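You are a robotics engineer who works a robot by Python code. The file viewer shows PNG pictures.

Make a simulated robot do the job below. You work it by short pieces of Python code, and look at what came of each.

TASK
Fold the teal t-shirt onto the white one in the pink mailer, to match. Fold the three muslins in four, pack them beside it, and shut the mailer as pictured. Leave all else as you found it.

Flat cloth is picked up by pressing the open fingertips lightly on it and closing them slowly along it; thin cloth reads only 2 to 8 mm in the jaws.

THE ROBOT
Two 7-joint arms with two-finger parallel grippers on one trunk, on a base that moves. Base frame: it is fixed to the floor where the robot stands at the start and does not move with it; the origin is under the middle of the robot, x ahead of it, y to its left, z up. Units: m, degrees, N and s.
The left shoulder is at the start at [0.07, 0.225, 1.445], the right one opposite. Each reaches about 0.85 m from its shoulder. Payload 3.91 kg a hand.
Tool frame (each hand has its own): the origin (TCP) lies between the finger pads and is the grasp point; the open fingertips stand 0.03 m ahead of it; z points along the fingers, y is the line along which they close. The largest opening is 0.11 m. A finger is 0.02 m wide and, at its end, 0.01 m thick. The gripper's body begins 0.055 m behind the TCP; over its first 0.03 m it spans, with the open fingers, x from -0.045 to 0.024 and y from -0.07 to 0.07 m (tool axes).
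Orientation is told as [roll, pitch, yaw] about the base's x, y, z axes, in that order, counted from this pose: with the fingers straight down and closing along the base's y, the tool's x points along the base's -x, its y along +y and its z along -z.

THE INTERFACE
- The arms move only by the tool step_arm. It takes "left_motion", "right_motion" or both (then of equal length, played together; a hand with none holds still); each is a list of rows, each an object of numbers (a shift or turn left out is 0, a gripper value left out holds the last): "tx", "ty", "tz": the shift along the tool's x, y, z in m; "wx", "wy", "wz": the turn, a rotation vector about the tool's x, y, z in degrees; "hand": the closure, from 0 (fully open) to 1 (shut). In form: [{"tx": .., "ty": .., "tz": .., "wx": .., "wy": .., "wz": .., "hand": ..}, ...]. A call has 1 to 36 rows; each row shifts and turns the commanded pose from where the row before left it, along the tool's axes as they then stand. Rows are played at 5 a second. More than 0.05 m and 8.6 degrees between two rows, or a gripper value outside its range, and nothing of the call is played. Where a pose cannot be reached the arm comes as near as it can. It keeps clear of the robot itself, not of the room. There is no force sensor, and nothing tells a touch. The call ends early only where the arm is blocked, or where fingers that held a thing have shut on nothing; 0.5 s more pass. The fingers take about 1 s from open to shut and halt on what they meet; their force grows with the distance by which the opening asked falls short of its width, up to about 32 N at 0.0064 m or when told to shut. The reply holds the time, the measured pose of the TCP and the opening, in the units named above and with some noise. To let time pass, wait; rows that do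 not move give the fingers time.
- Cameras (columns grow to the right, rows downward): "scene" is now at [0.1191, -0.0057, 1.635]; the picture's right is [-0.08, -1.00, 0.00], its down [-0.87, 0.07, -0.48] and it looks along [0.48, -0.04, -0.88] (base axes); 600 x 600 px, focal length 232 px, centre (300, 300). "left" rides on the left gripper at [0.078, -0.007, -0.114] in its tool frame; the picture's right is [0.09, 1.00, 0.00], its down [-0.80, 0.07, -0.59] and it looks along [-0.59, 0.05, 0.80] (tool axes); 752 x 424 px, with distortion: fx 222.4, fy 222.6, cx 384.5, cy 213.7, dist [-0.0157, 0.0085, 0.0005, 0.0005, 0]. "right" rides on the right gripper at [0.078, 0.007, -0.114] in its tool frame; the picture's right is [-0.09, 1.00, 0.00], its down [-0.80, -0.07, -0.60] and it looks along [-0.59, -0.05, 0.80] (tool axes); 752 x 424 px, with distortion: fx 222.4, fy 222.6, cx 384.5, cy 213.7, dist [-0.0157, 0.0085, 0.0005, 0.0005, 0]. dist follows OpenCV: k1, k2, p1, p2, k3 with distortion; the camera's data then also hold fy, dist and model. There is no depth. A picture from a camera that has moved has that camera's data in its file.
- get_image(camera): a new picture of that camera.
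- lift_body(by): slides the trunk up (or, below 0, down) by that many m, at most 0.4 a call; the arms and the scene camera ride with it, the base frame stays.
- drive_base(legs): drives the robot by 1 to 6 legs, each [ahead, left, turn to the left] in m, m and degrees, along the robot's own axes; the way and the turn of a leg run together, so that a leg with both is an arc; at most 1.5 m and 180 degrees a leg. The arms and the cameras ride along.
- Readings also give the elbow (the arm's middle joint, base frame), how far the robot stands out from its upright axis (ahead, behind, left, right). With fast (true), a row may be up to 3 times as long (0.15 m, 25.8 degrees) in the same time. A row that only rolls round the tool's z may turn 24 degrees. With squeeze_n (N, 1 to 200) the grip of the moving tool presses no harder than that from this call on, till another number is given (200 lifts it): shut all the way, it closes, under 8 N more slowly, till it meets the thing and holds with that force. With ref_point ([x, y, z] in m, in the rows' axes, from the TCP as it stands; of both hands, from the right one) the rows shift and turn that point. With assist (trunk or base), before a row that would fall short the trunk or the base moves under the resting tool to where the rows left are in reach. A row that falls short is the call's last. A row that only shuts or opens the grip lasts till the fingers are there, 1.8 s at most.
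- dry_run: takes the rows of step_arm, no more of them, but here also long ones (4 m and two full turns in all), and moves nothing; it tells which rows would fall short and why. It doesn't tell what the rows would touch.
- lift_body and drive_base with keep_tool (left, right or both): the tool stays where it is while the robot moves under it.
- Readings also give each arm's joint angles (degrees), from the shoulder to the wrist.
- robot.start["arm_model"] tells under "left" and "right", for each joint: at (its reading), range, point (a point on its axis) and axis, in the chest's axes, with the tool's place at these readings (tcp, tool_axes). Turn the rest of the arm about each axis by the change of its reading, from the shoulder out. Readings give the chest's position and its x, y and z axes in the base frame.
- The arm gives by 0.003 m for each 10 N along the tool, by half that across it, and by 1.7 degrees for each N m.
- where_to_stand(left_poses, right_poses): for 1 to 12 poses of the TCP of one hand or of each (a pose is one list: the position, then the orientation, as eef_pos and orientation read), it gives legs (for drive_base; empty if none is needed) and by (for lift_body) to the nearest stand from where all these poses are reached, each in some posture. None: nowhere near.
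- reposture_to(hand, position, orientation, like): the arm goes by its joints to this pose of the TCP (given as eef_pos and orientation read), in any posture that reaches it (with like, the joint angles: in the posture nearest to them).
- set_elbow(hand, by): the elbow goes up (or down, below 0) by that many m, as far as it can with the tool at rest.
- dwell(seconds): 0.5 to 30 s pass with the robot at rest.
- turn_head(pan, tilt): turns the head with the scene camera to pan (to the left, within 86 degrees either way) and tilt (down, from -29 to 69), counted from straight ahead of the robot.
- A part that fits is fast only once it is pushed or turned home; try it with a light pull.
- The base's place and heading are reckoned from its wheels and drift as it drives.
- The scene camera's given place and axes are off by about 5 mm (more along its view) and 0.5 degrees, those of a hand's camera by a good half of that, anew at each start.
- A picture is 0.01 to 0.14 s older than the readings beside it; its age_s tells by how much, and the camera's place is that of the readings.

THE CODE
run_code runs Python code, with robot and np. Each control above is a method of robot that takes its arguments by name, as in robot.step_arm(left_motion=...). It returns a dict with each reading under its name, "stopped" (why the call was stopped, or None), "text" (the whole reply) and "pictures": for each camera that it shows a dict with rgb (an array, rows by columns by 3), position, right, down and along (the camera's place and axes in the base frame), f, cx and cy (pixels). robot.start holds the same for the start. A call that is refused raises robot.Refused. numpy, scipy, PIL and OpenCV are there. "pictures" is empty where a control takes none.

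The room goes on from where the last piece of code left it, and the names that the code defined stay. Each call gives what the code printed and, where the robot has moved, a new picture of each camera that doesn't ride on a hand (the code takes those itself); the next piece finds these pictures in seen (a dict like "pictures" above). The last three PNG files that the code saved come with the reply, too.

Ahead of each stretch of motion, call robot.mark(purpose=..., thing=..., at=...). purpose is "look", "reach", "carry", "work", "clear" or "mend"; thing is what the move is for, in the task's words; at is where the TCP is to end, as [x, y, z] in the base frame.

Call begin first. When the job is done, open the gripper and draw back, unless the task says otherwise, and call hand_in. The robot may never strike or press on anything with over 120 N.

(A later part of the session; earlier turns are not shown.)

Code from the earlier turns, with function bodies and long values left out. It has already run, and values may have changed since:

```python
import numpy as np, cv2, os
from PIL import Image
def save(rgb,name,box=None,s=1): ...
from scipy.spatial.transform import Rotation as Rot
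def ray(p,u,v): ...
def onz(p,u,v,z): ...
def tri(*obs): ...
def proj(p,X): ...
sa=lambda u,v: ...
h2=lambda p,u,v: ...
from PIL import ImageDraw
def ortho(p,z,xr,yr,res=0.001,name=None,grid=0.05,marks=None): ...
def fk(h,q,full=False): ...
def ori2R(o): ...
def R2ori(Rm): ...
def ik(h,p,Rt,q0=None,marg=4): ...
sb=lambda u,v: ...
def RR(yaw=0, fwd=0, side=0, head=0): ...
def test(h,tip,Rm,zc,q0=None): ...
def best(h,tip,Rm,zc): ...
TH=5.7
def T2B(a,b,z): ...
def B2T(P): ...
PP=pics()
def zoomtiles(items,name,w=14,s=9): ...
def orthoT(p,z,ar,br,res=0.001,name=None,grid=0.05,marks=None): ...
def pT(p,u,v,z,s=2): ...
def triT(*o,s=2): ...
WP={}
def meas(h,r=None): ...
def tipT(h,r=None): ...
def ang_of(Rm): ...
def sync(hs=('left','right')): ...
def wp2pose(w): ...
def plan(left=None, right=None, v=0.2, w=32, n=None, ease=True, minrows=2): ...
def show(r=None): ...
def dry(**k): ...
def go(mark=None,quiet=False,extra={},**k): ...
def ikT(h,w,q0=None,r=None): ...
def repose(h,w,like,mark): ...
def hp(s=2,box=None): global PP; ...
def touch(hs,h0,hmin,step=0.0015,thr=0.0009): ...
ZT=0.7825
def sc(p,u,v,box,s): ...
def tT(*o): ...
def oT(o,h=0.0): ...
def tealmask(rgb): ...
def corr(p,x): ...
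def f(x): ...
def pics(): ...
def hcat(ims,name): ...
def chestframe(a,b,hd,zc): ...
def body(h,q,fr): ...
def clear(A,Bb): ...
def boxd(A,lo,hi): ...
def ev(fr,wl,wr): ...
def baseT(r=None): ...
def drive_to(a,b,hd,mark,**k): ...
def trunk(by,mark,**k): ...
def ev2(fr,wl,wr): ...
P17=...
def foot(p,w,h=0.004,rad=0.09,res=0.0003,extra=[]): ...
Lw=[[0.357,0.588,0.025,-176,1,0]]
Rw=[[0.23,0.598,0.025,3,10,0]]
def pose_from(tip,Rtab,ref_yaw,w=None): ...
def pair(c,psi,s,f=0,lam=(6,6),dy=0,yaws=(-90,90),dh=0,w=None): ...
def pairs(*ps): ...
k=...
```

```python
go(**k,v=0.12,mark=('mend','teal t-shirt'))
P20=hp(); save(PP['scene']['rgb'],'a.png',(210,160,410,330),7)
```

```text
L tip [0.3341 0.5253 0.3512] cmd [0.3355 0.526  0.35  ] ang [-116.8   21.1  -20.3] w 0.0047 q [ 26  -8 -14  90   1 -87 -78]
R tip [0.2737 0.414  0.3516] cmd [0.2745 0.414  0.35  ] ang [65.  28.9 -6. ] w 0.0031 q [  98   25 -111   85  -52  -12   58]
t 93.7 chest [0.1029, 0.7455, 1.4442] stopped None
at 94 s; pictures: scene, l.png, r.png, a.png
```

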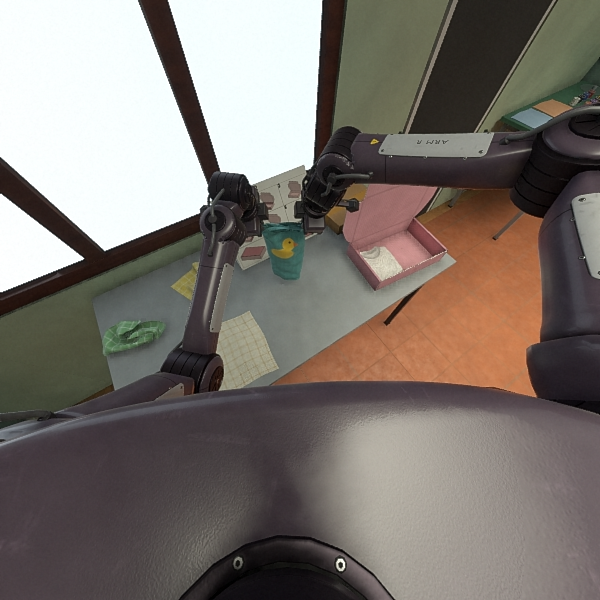

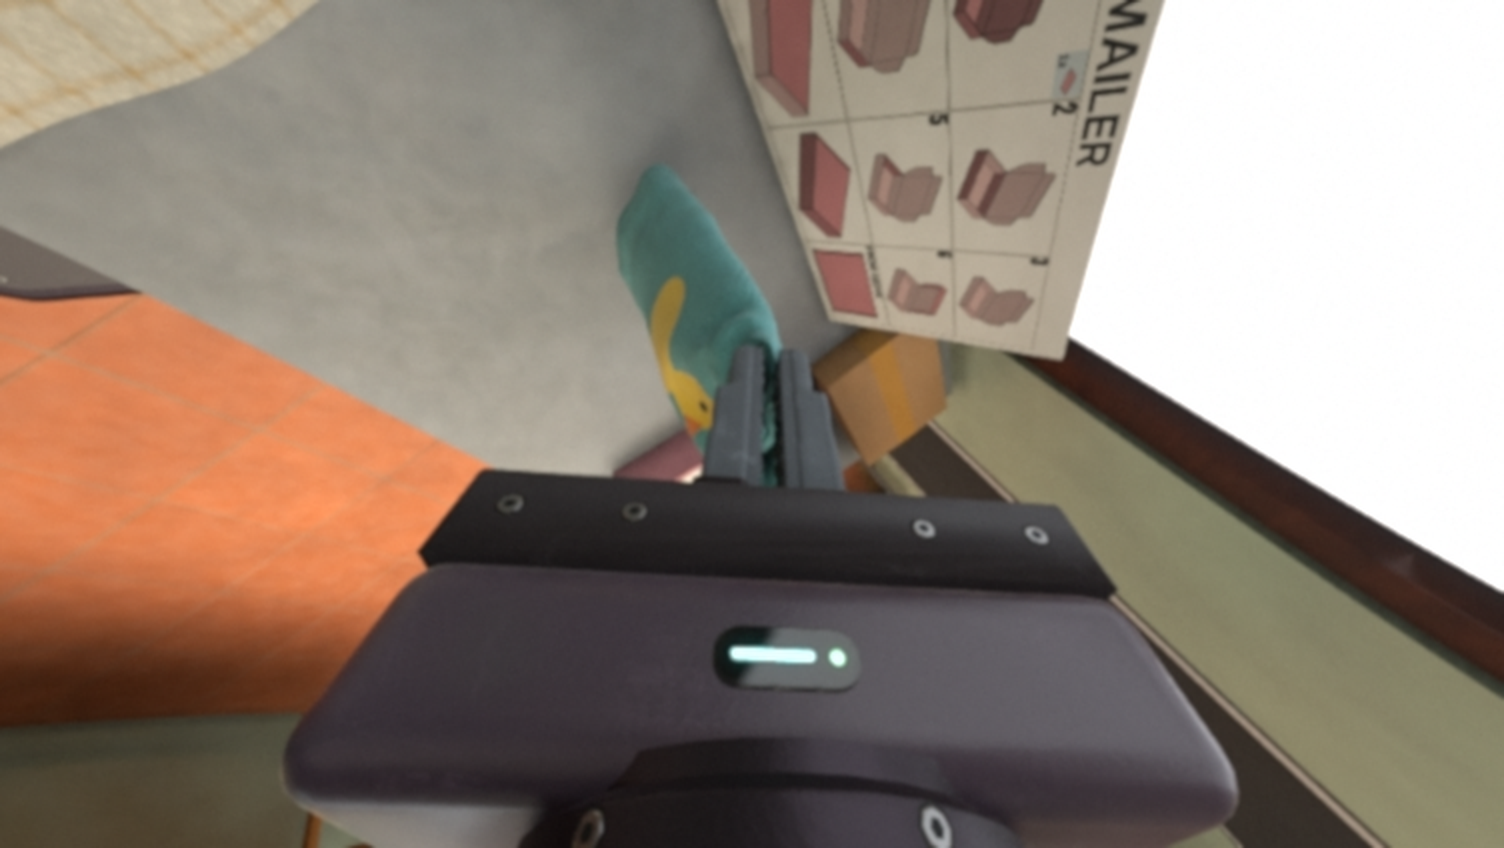

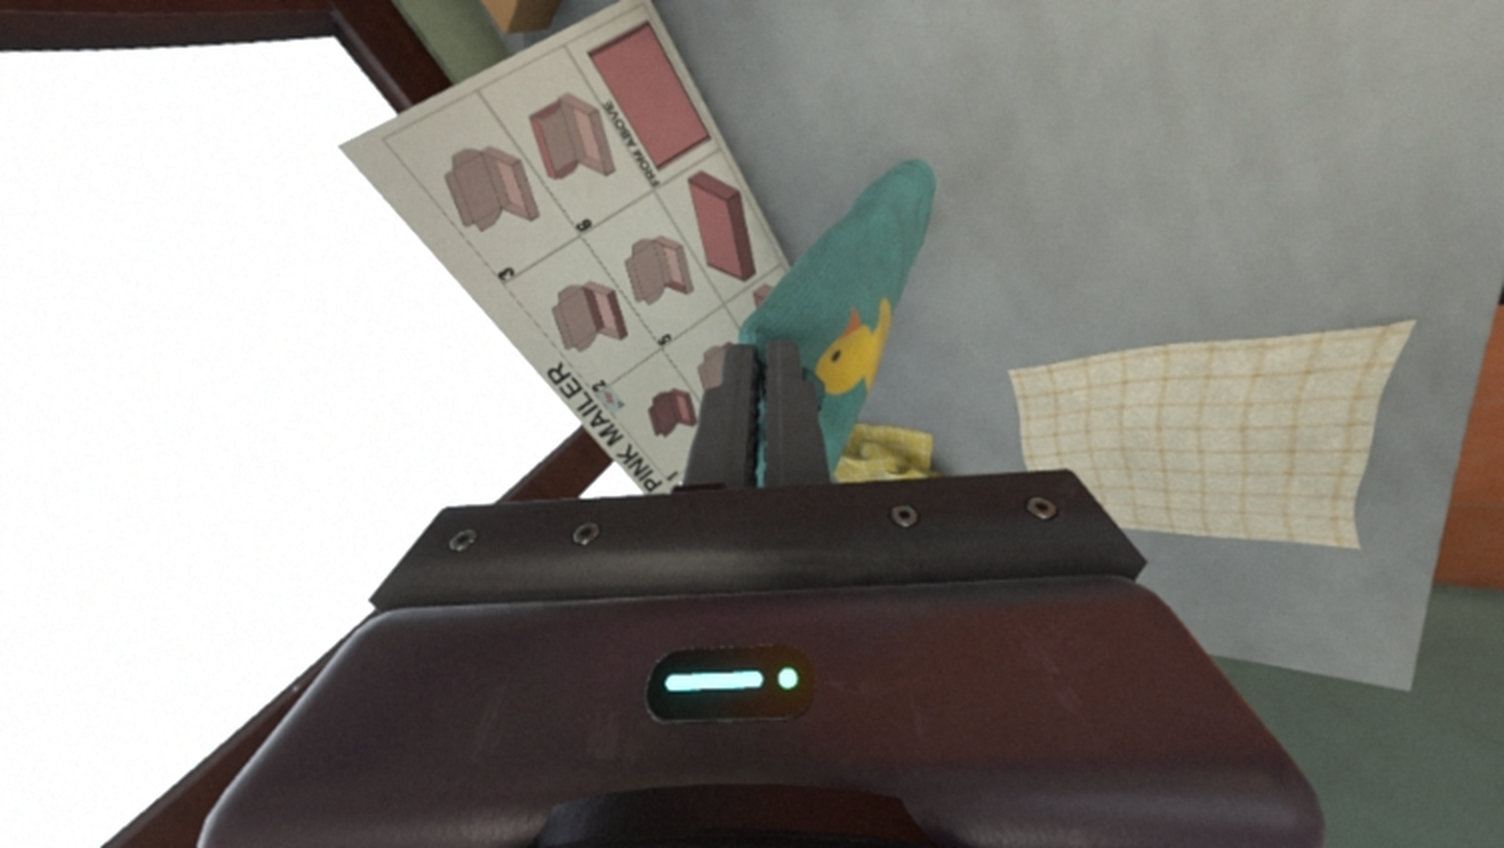

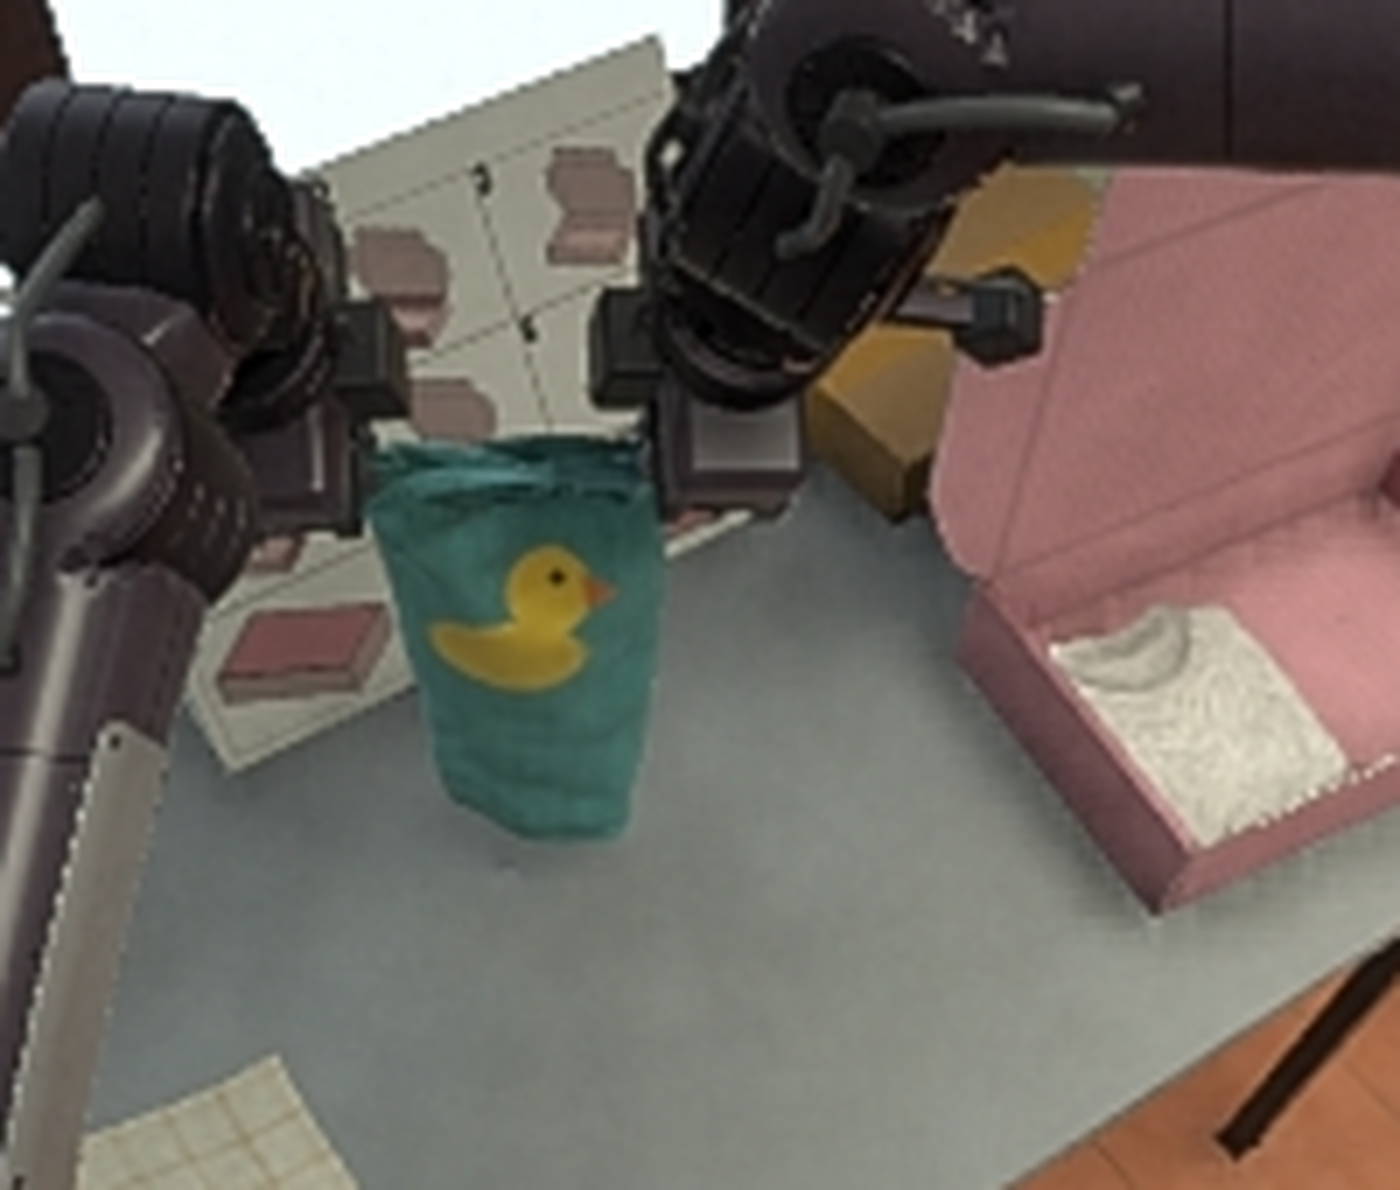

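```python
S=P20['scene']; bx=(210,160)
print(tT(h2(P20['right'],920,160),sc(S,622,835,bx,7)))
print(tT(h2(P20['left'],660,166),sc(S,447,795,bx,7)))
print(tT(h2(P20['left'],618,235),sc(S,622,835,bx,7)))
print('eye',tT(h2(P20['left'],703,407),h2(P20['right'],835,356),sc(S,557,577,bx,7)))
hcat([Image.fromarray(np.asarray(P20['left']['rgb']).astype(np.uint8)).crop((290,70,410,240)).resize((720,1020),Image.LANCZOS),Image.fromarray(np.asarray(P20['right']['rgb']).astype(np.uint8)).crop((360,70,480,240)).resize((720,1020),Image.LANCZOS)],'a.png')
save(S['rgb'],'b.png',(250,210,320,295),14)
```

```text
(array([0.3021, 0.4148, 0.0301]), [0.0006, 0.0006])
(array([0.3698, 0.4913, 0.0528]), [0.0035, 0.0035])
(array([0.3077, 0.4241, 0.0088]), [0.0163, 0.0163])
eye (array([0.2967, 0.4537, 0.2792]), [0.0013, 0.0013, 0.0013])
at 94 s; pictures: a.png, b.png
```

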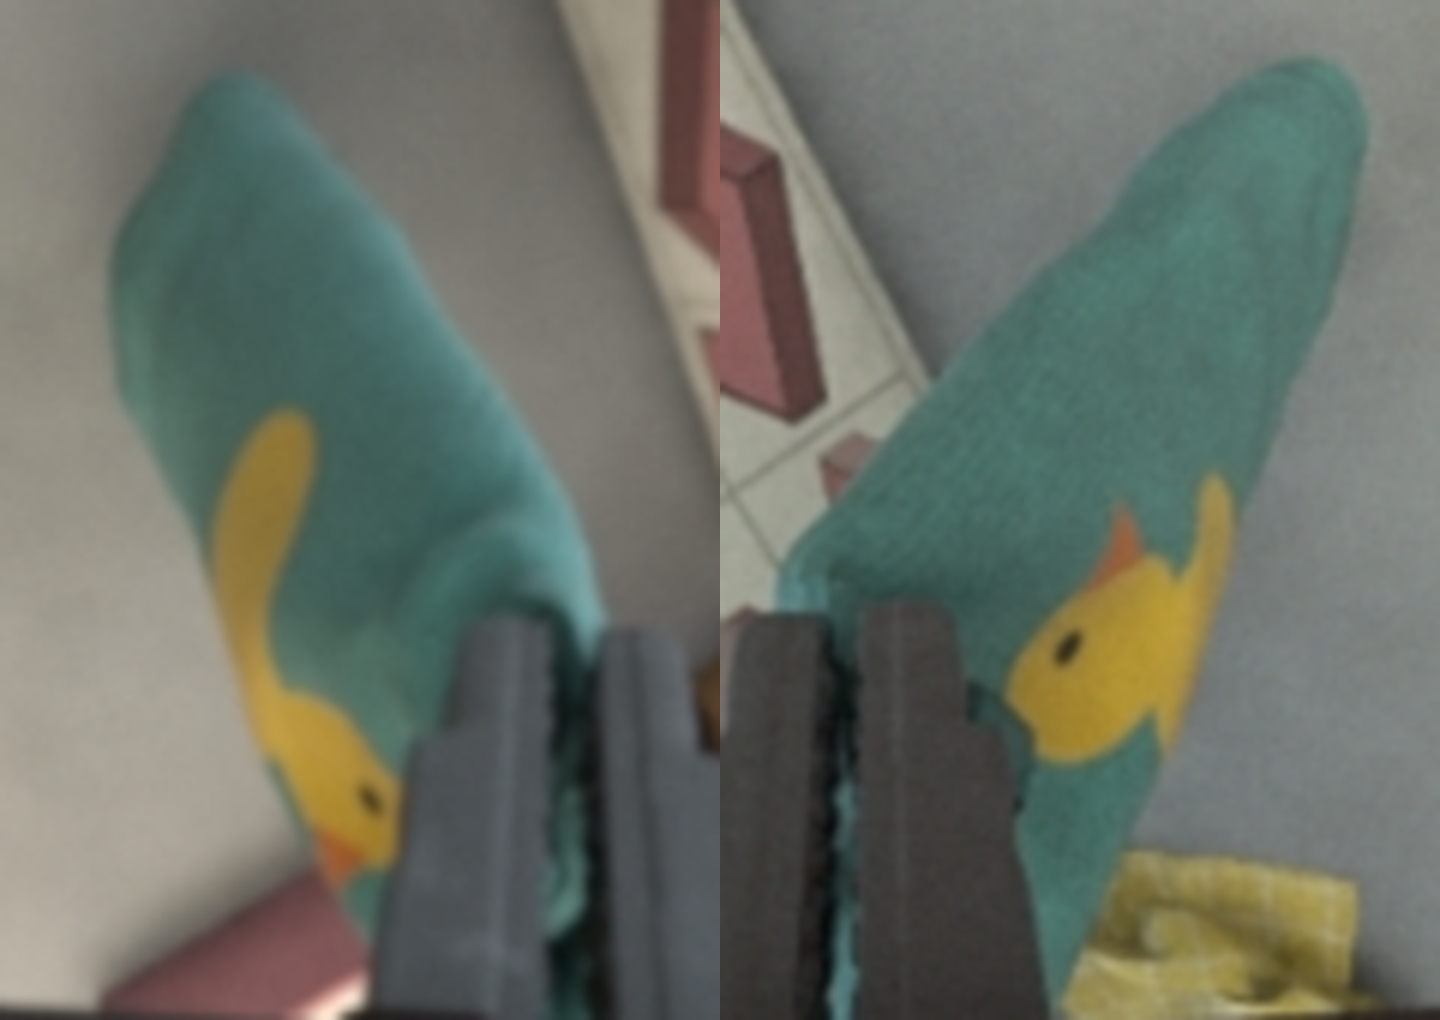

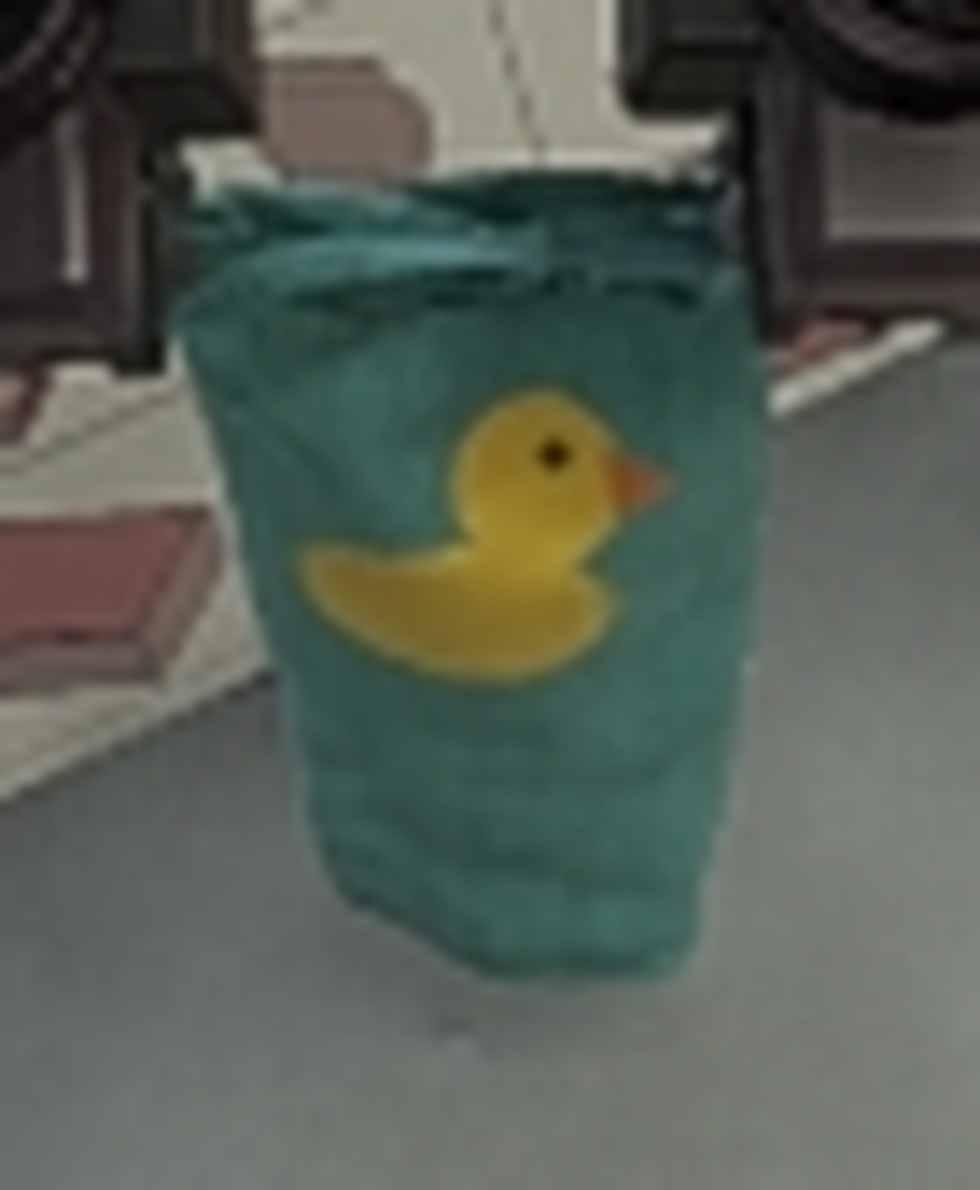

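```python
a0,b0,h0=baseT(); u=np.array([np.cos(np.radians(h0)),np.sin(np.radians(h0))])
c=np.array([a0,b0])+0.47*u
k=pairs(pair((*c,0.415),90+h0,0.0635,38,(8,8)))
d=dry(**k,v=0.1)
if 'every row' in d['text']:
    go(**k,v=0.1,mark=('carry','teal t-shirt'))
    drive_to(-0.28,0.106,-7,('carry','teal t-shirt'))
    P21=hp(); orthoT(PP['scene'],ZT+0.014,(-0.05,0.45),(-0.3,0.3),0.0005,'a.png')
```

```text
rows 11 every row is in reach
L tip [0.1842 0.6061 0.4159] cmd [0.1853 0.6063 0.415 ] ang [-114.4   30.7  -24.3] w 0.0047 q [  8  15 -34 133  10 -96 -64]
R tip [0.1232 0.4963 0.4157] cmd [0.1243 0.4949 0.415 ] ang [67.7 38.1 -9.8] w 0.0031 q [ 108   35 -108  130  -68  -32   90]
t 96.8 chest [0.1012, 0.7466, 1.4436] stopped None
base [-0.282  0.09  -6.9  ]
L tip [0.1923 0.09   0.4163] cmd [0.1923 0.09   0.4163] ang [-95.5  36.7 -12.4] w 0.0047 q [  8  15 -34 133  10 -96 -64]
R tip [ 0.1765 -0.0348  0.4156] cmd [ 0.1765 -0.0348  0.4156] ang [84.5 38.9  3.7] w 0.0031 q [ 108   35 -108  130  -68  -32   90]
t 101.0 chest [0.147, 0.0581, 1.4436] stopped None
at 101 s; pictures: scene, l.png, r.png, a.png
```

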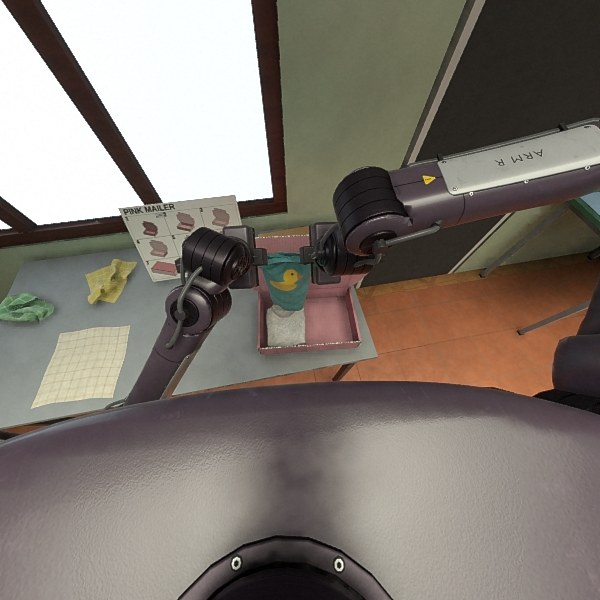

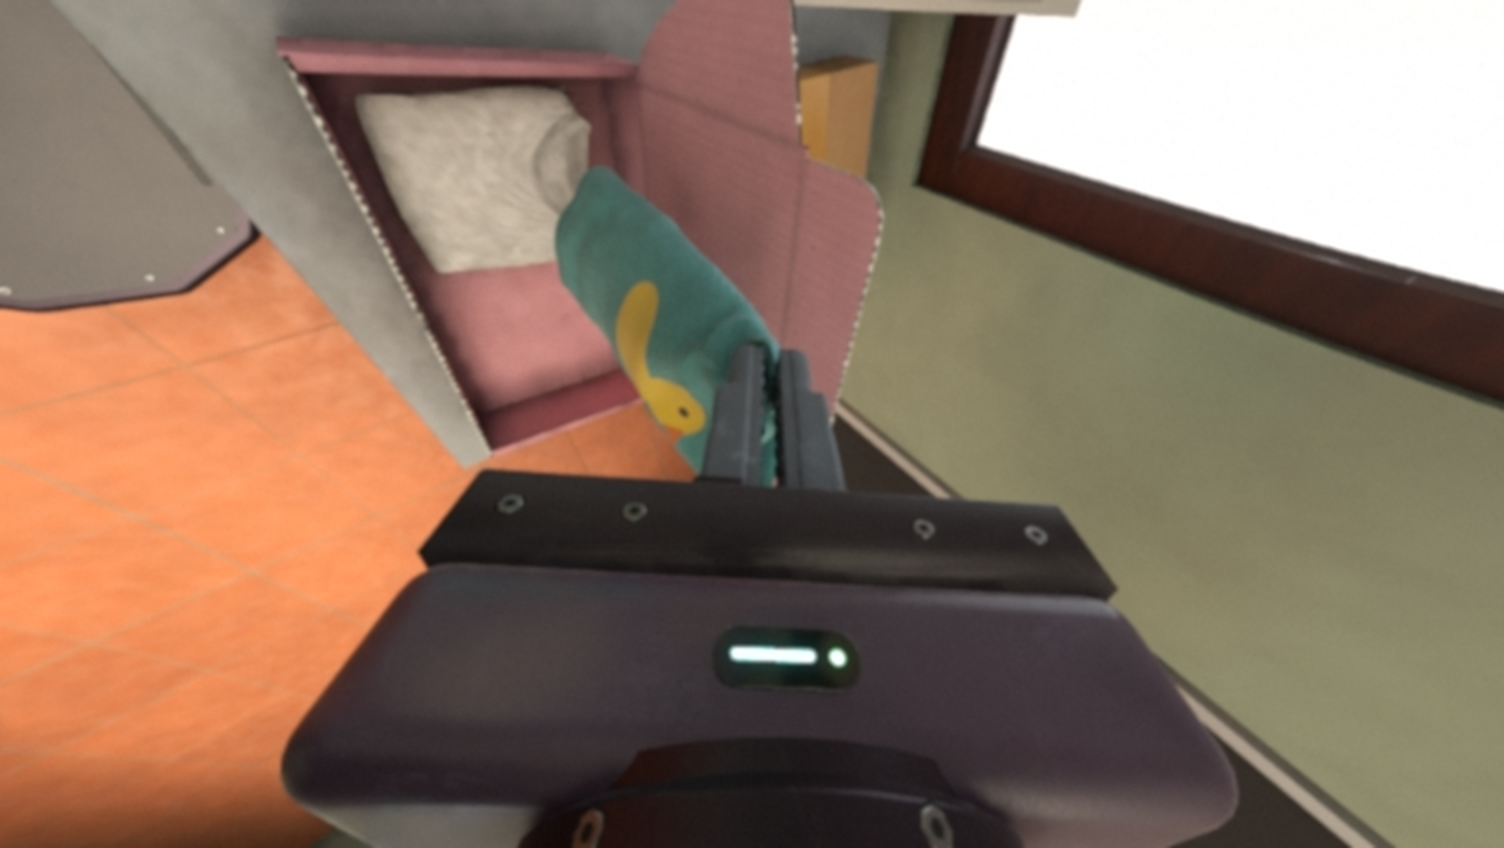

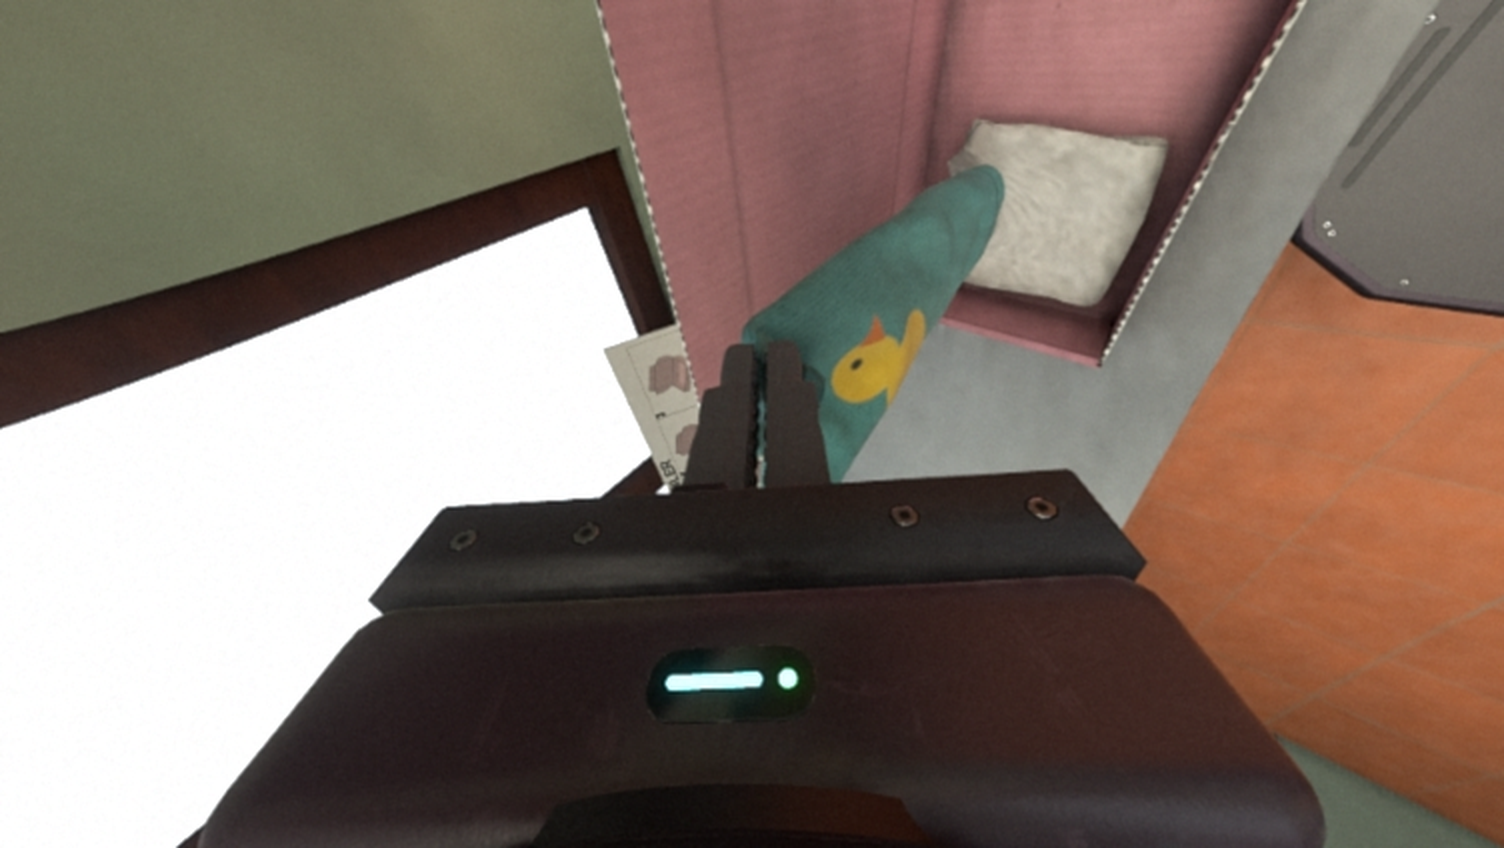

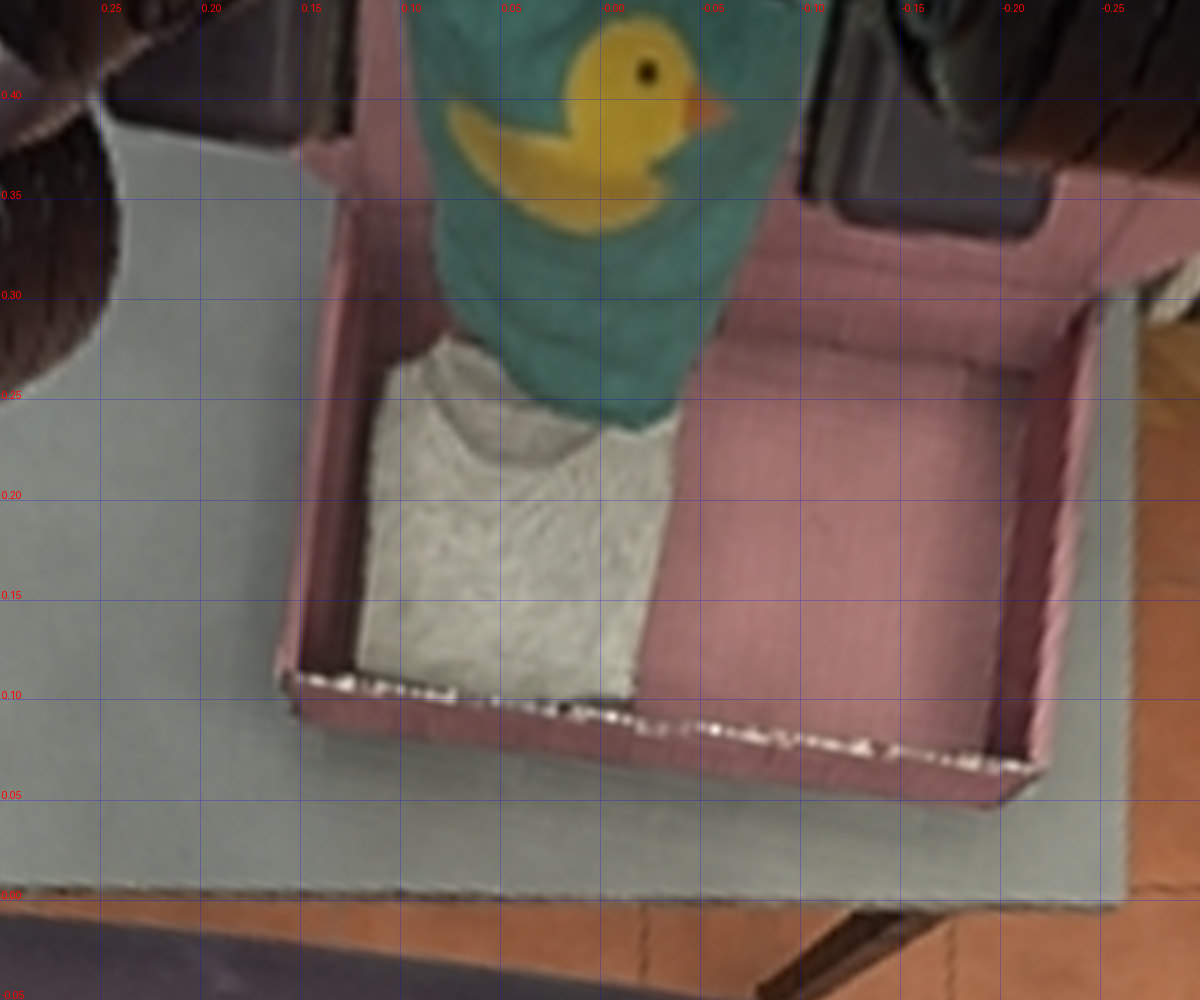

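```python
Lp,Rp,S=P21['left'],P21['right'],P21['scene']
print('FL top',tT(h2(Lp,281,52),h2(Rp,1102,365)))
print('white NL',tT(h2(Lp,357,96),h2(Rp,1096,306)),'NR',tT(h2(Lp,438,273),h2(Rp,1168,140)))
print('FR top',oT(h2(Lp,492,452),0.075),'BL top',oT(h2(Lp,640,75),0.075))
print('collar tip',oT(h2(Lp,589,124),0.014),oT(h2(Rp,948,165),0.014),'shoulders',oT(h2(Lp,560,88),0.012),oT(h2(Rp,976,121),0.012))
hcat([orthoT(p,ZT+0.014,(0.03,0.35),(-0.1,0.2),0.0004) for p in (Lp,Rp)],'a.png')
def sT(p,a,b,h):  # pixel of a point read off an ortho map
    return (p,*proj(p,T2B(a,b,ZT+h))[0])
print('hem R',tT(h2(Rp,992,166),sT(S,0.238,-0.025,0.014)),'hem L',tT(h2(Lp,602,167),sT(S,0.305,0.078,0.014)))
```

```text
FL top (array([0.0896, 0.1498, 0.0793]), [0.0015, 0.0015])
white NL (array([0.1113, 0.1187, 0.0286]), [0.0019, 0.0019]) NR (array([ 0.097 , -0.0162,  0.0216]), [0.0003, 0.0003])
FR top [ 0.0491 -0.1974  0.075 ] BL top [0.3111 0.1145 0.075 ]
collar tip [0.2769 0.0726 0.014 ] [ 0.267  -0.0042  0.014 ] shoulders [0.2603 0.1024 0.012 ] [ 0.2442 -0.0393  0.012 ]
hem R (array([ 0.2054, -0.0175,  0.0811]), [0.0003, 0.0003]) hem L (array([0.2379, 0.0757, 0.1365]), [0.0018, 0.0018])
at 101 s; pictures: a.png
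```

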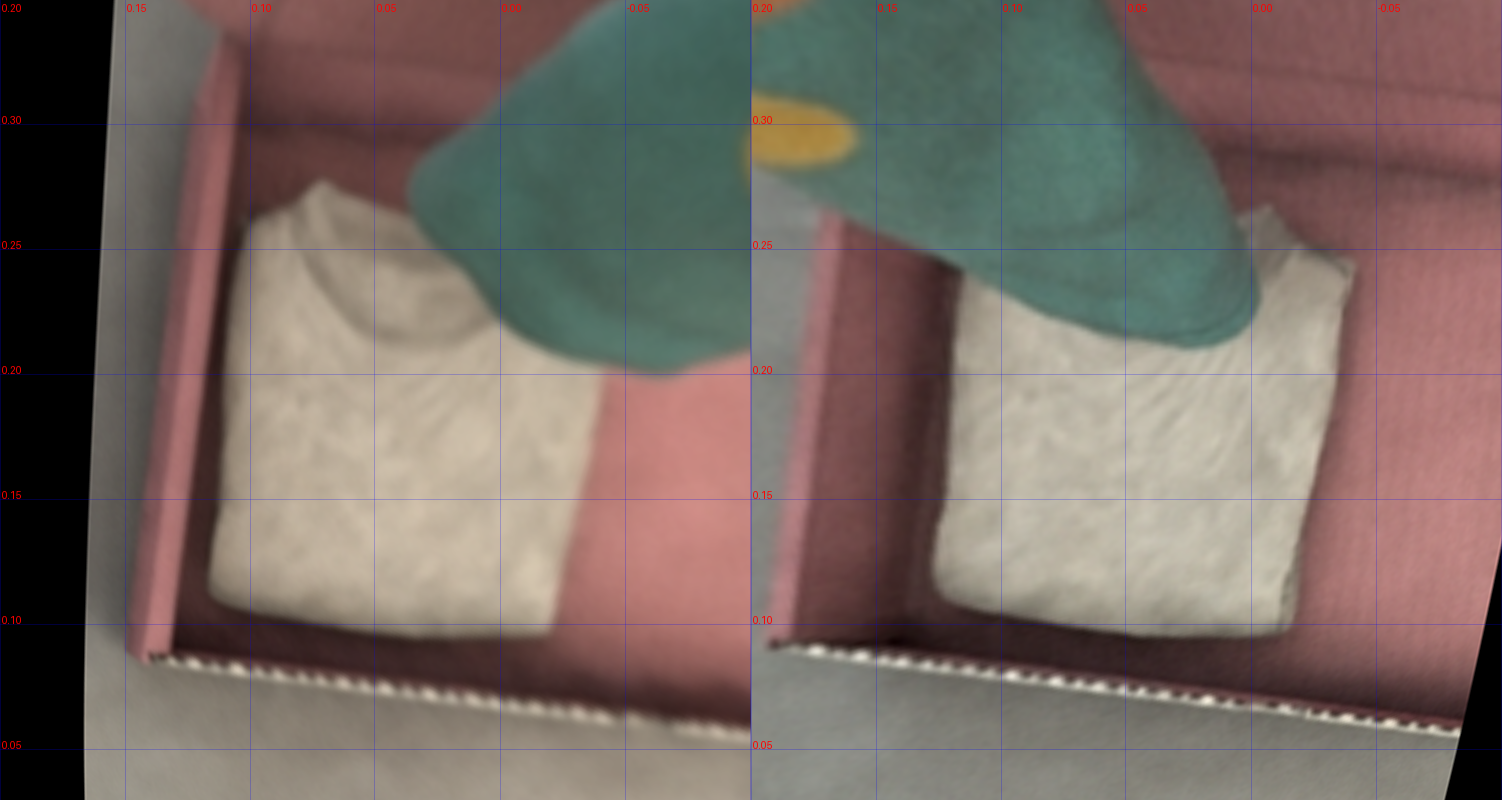

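```python
WO=np.array([0.098,0.051]); WD=-6.2
def W2T(s,t,h):
    c,sn=np.cos(np.radians(WD)),np.sin(np.radians(WD)); return np.array([WO[0]+s*c-t*sn,WO[1]+s*sn+t*c,h])
def pw(s,t,h,f,lam=(8,8),sp=0.0635,w=None): return pair(W2T(s,t,h),90+WD,sp,f,lam,w=w)
k=pairs(pw(0.122,-0.005,0.375,38),pw(0.125,-0.003,0.342,36),pw(0.092,-0.002,0.312,33),pw(0.03,0,0.25,28),pw(-0.03,0,0.175,24))
d=dry(**k,v=0.09)
if 'every row' in d['text']:
    go(**k,v=0.09,mark=('work','teal t-shirt'))
    P22=hp(); orthoT(PP['scene'],ZT+0.025,(-0.05,0.4),(-0.2,0.25),0.0005,'a.png')
```

```text
rows 19 every row is in reach
L tip [0.0751 0.1165 0.175 ] cmd [0.075  0.1174 0.175 ] ang [-96.   23.2 -10.3] w 0.0047 q [-20  24 -39 120  16 -66 -62]
R tip [ 0.0607 -0.0102  0.1742] cmd [ 0.0613 -0.0089  0.175 ] ang [84.2 24.7  5.4] w 0.0031 q [  79   26 -129  117  -38  -50   74]
t 106.7 chest [0.1463, 0.0567, 1.4437] stopped None
at 107 s; pictures: scene, l.png, r.png, a.png
```

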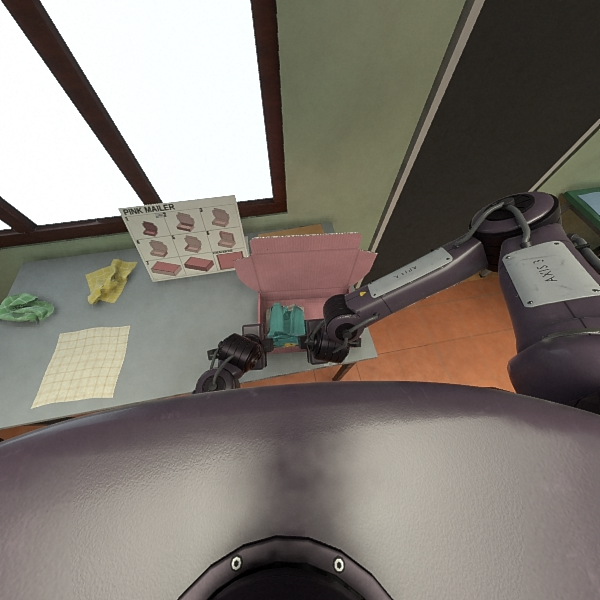

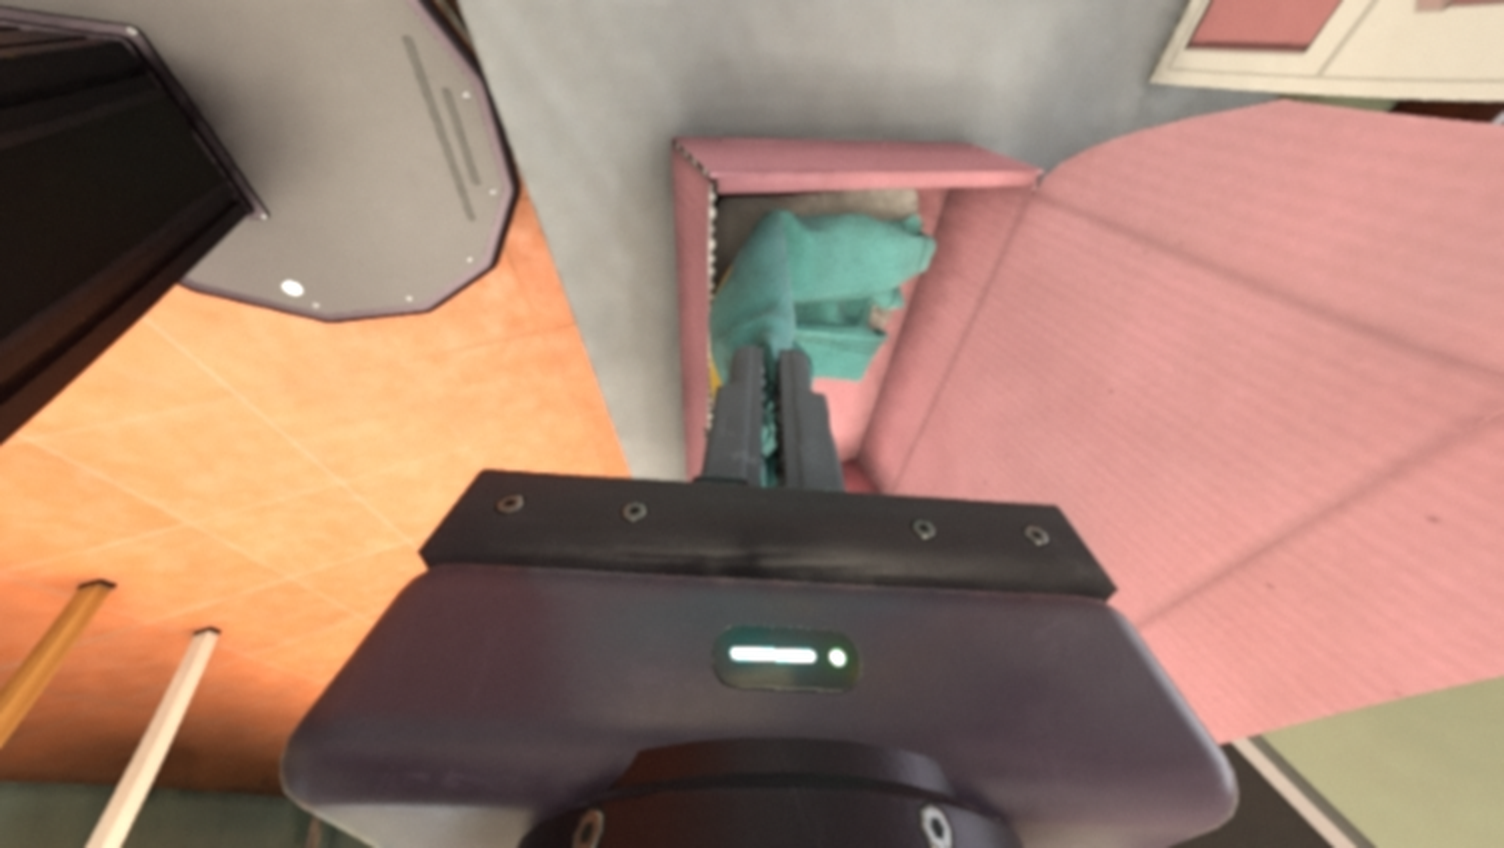

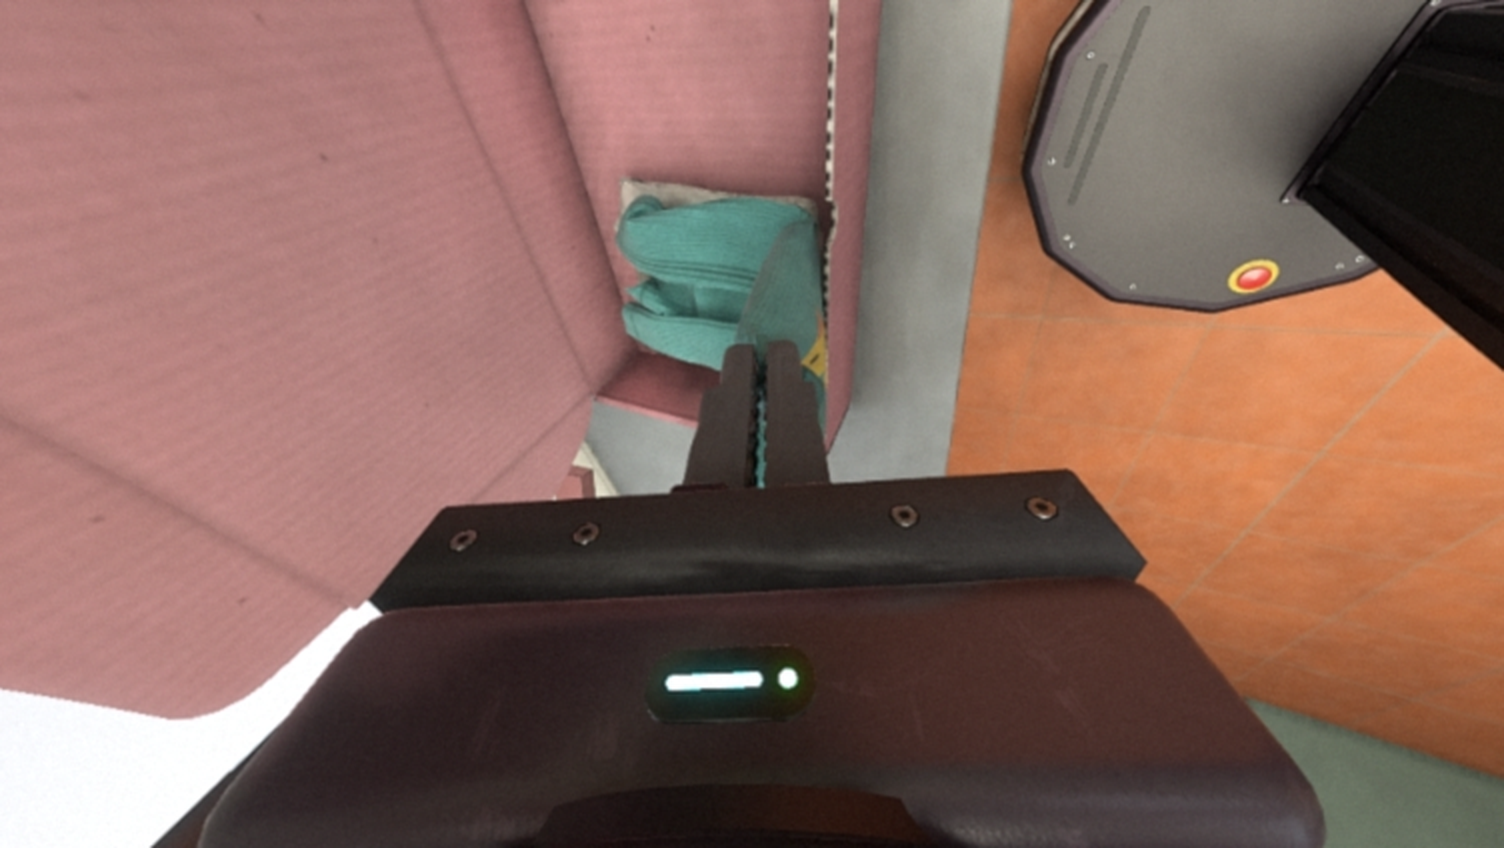

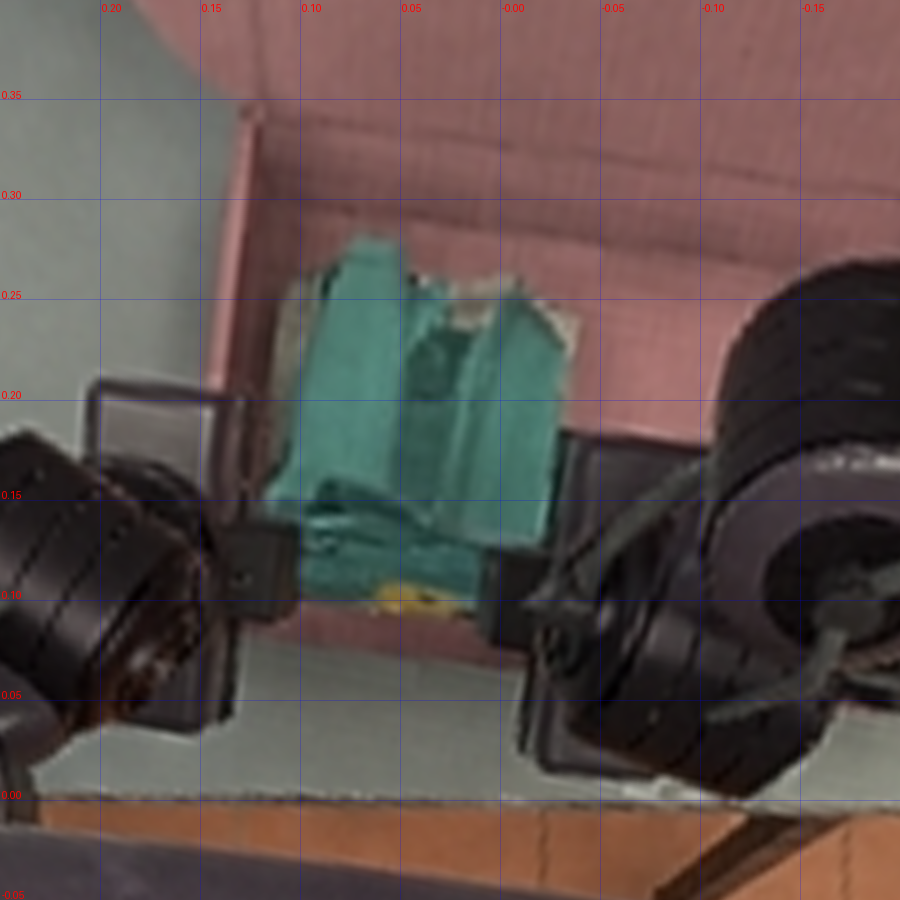

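```python
hcat([orthoT(P22[c],ZT+0.03,(0.06,0.32),(-0.08,0.16),0.0003) for c in ('left','right')],'a.png')
def crop(p,box,s): return Image.fromarray(np.asarray(p['rgb']).astype(np.uint8)).crop(box).resize((int((box[2]-box[0])*s),int((box[3]-box[1])*s)),Image.LANCZOS)
hcat([crop(P22['left'],(340,80,480,210),6),crop(P22['right'],(295,80,435,210),6)],'b.png')
print(tT(h2(P22['left'],934,240),h2(P22['right'],626,330)),tT(h2(P22['left'],903,304),h2(P22['right'],628,292)))
```

```text
(array([0.2735, 0.0698, 0.0361]), [0.0034, 0.0034]) (array([0.245 , 0.0287, 0.0468]), [0.001, 0.001])
at 107 s; pictures: a.png, b.png
```

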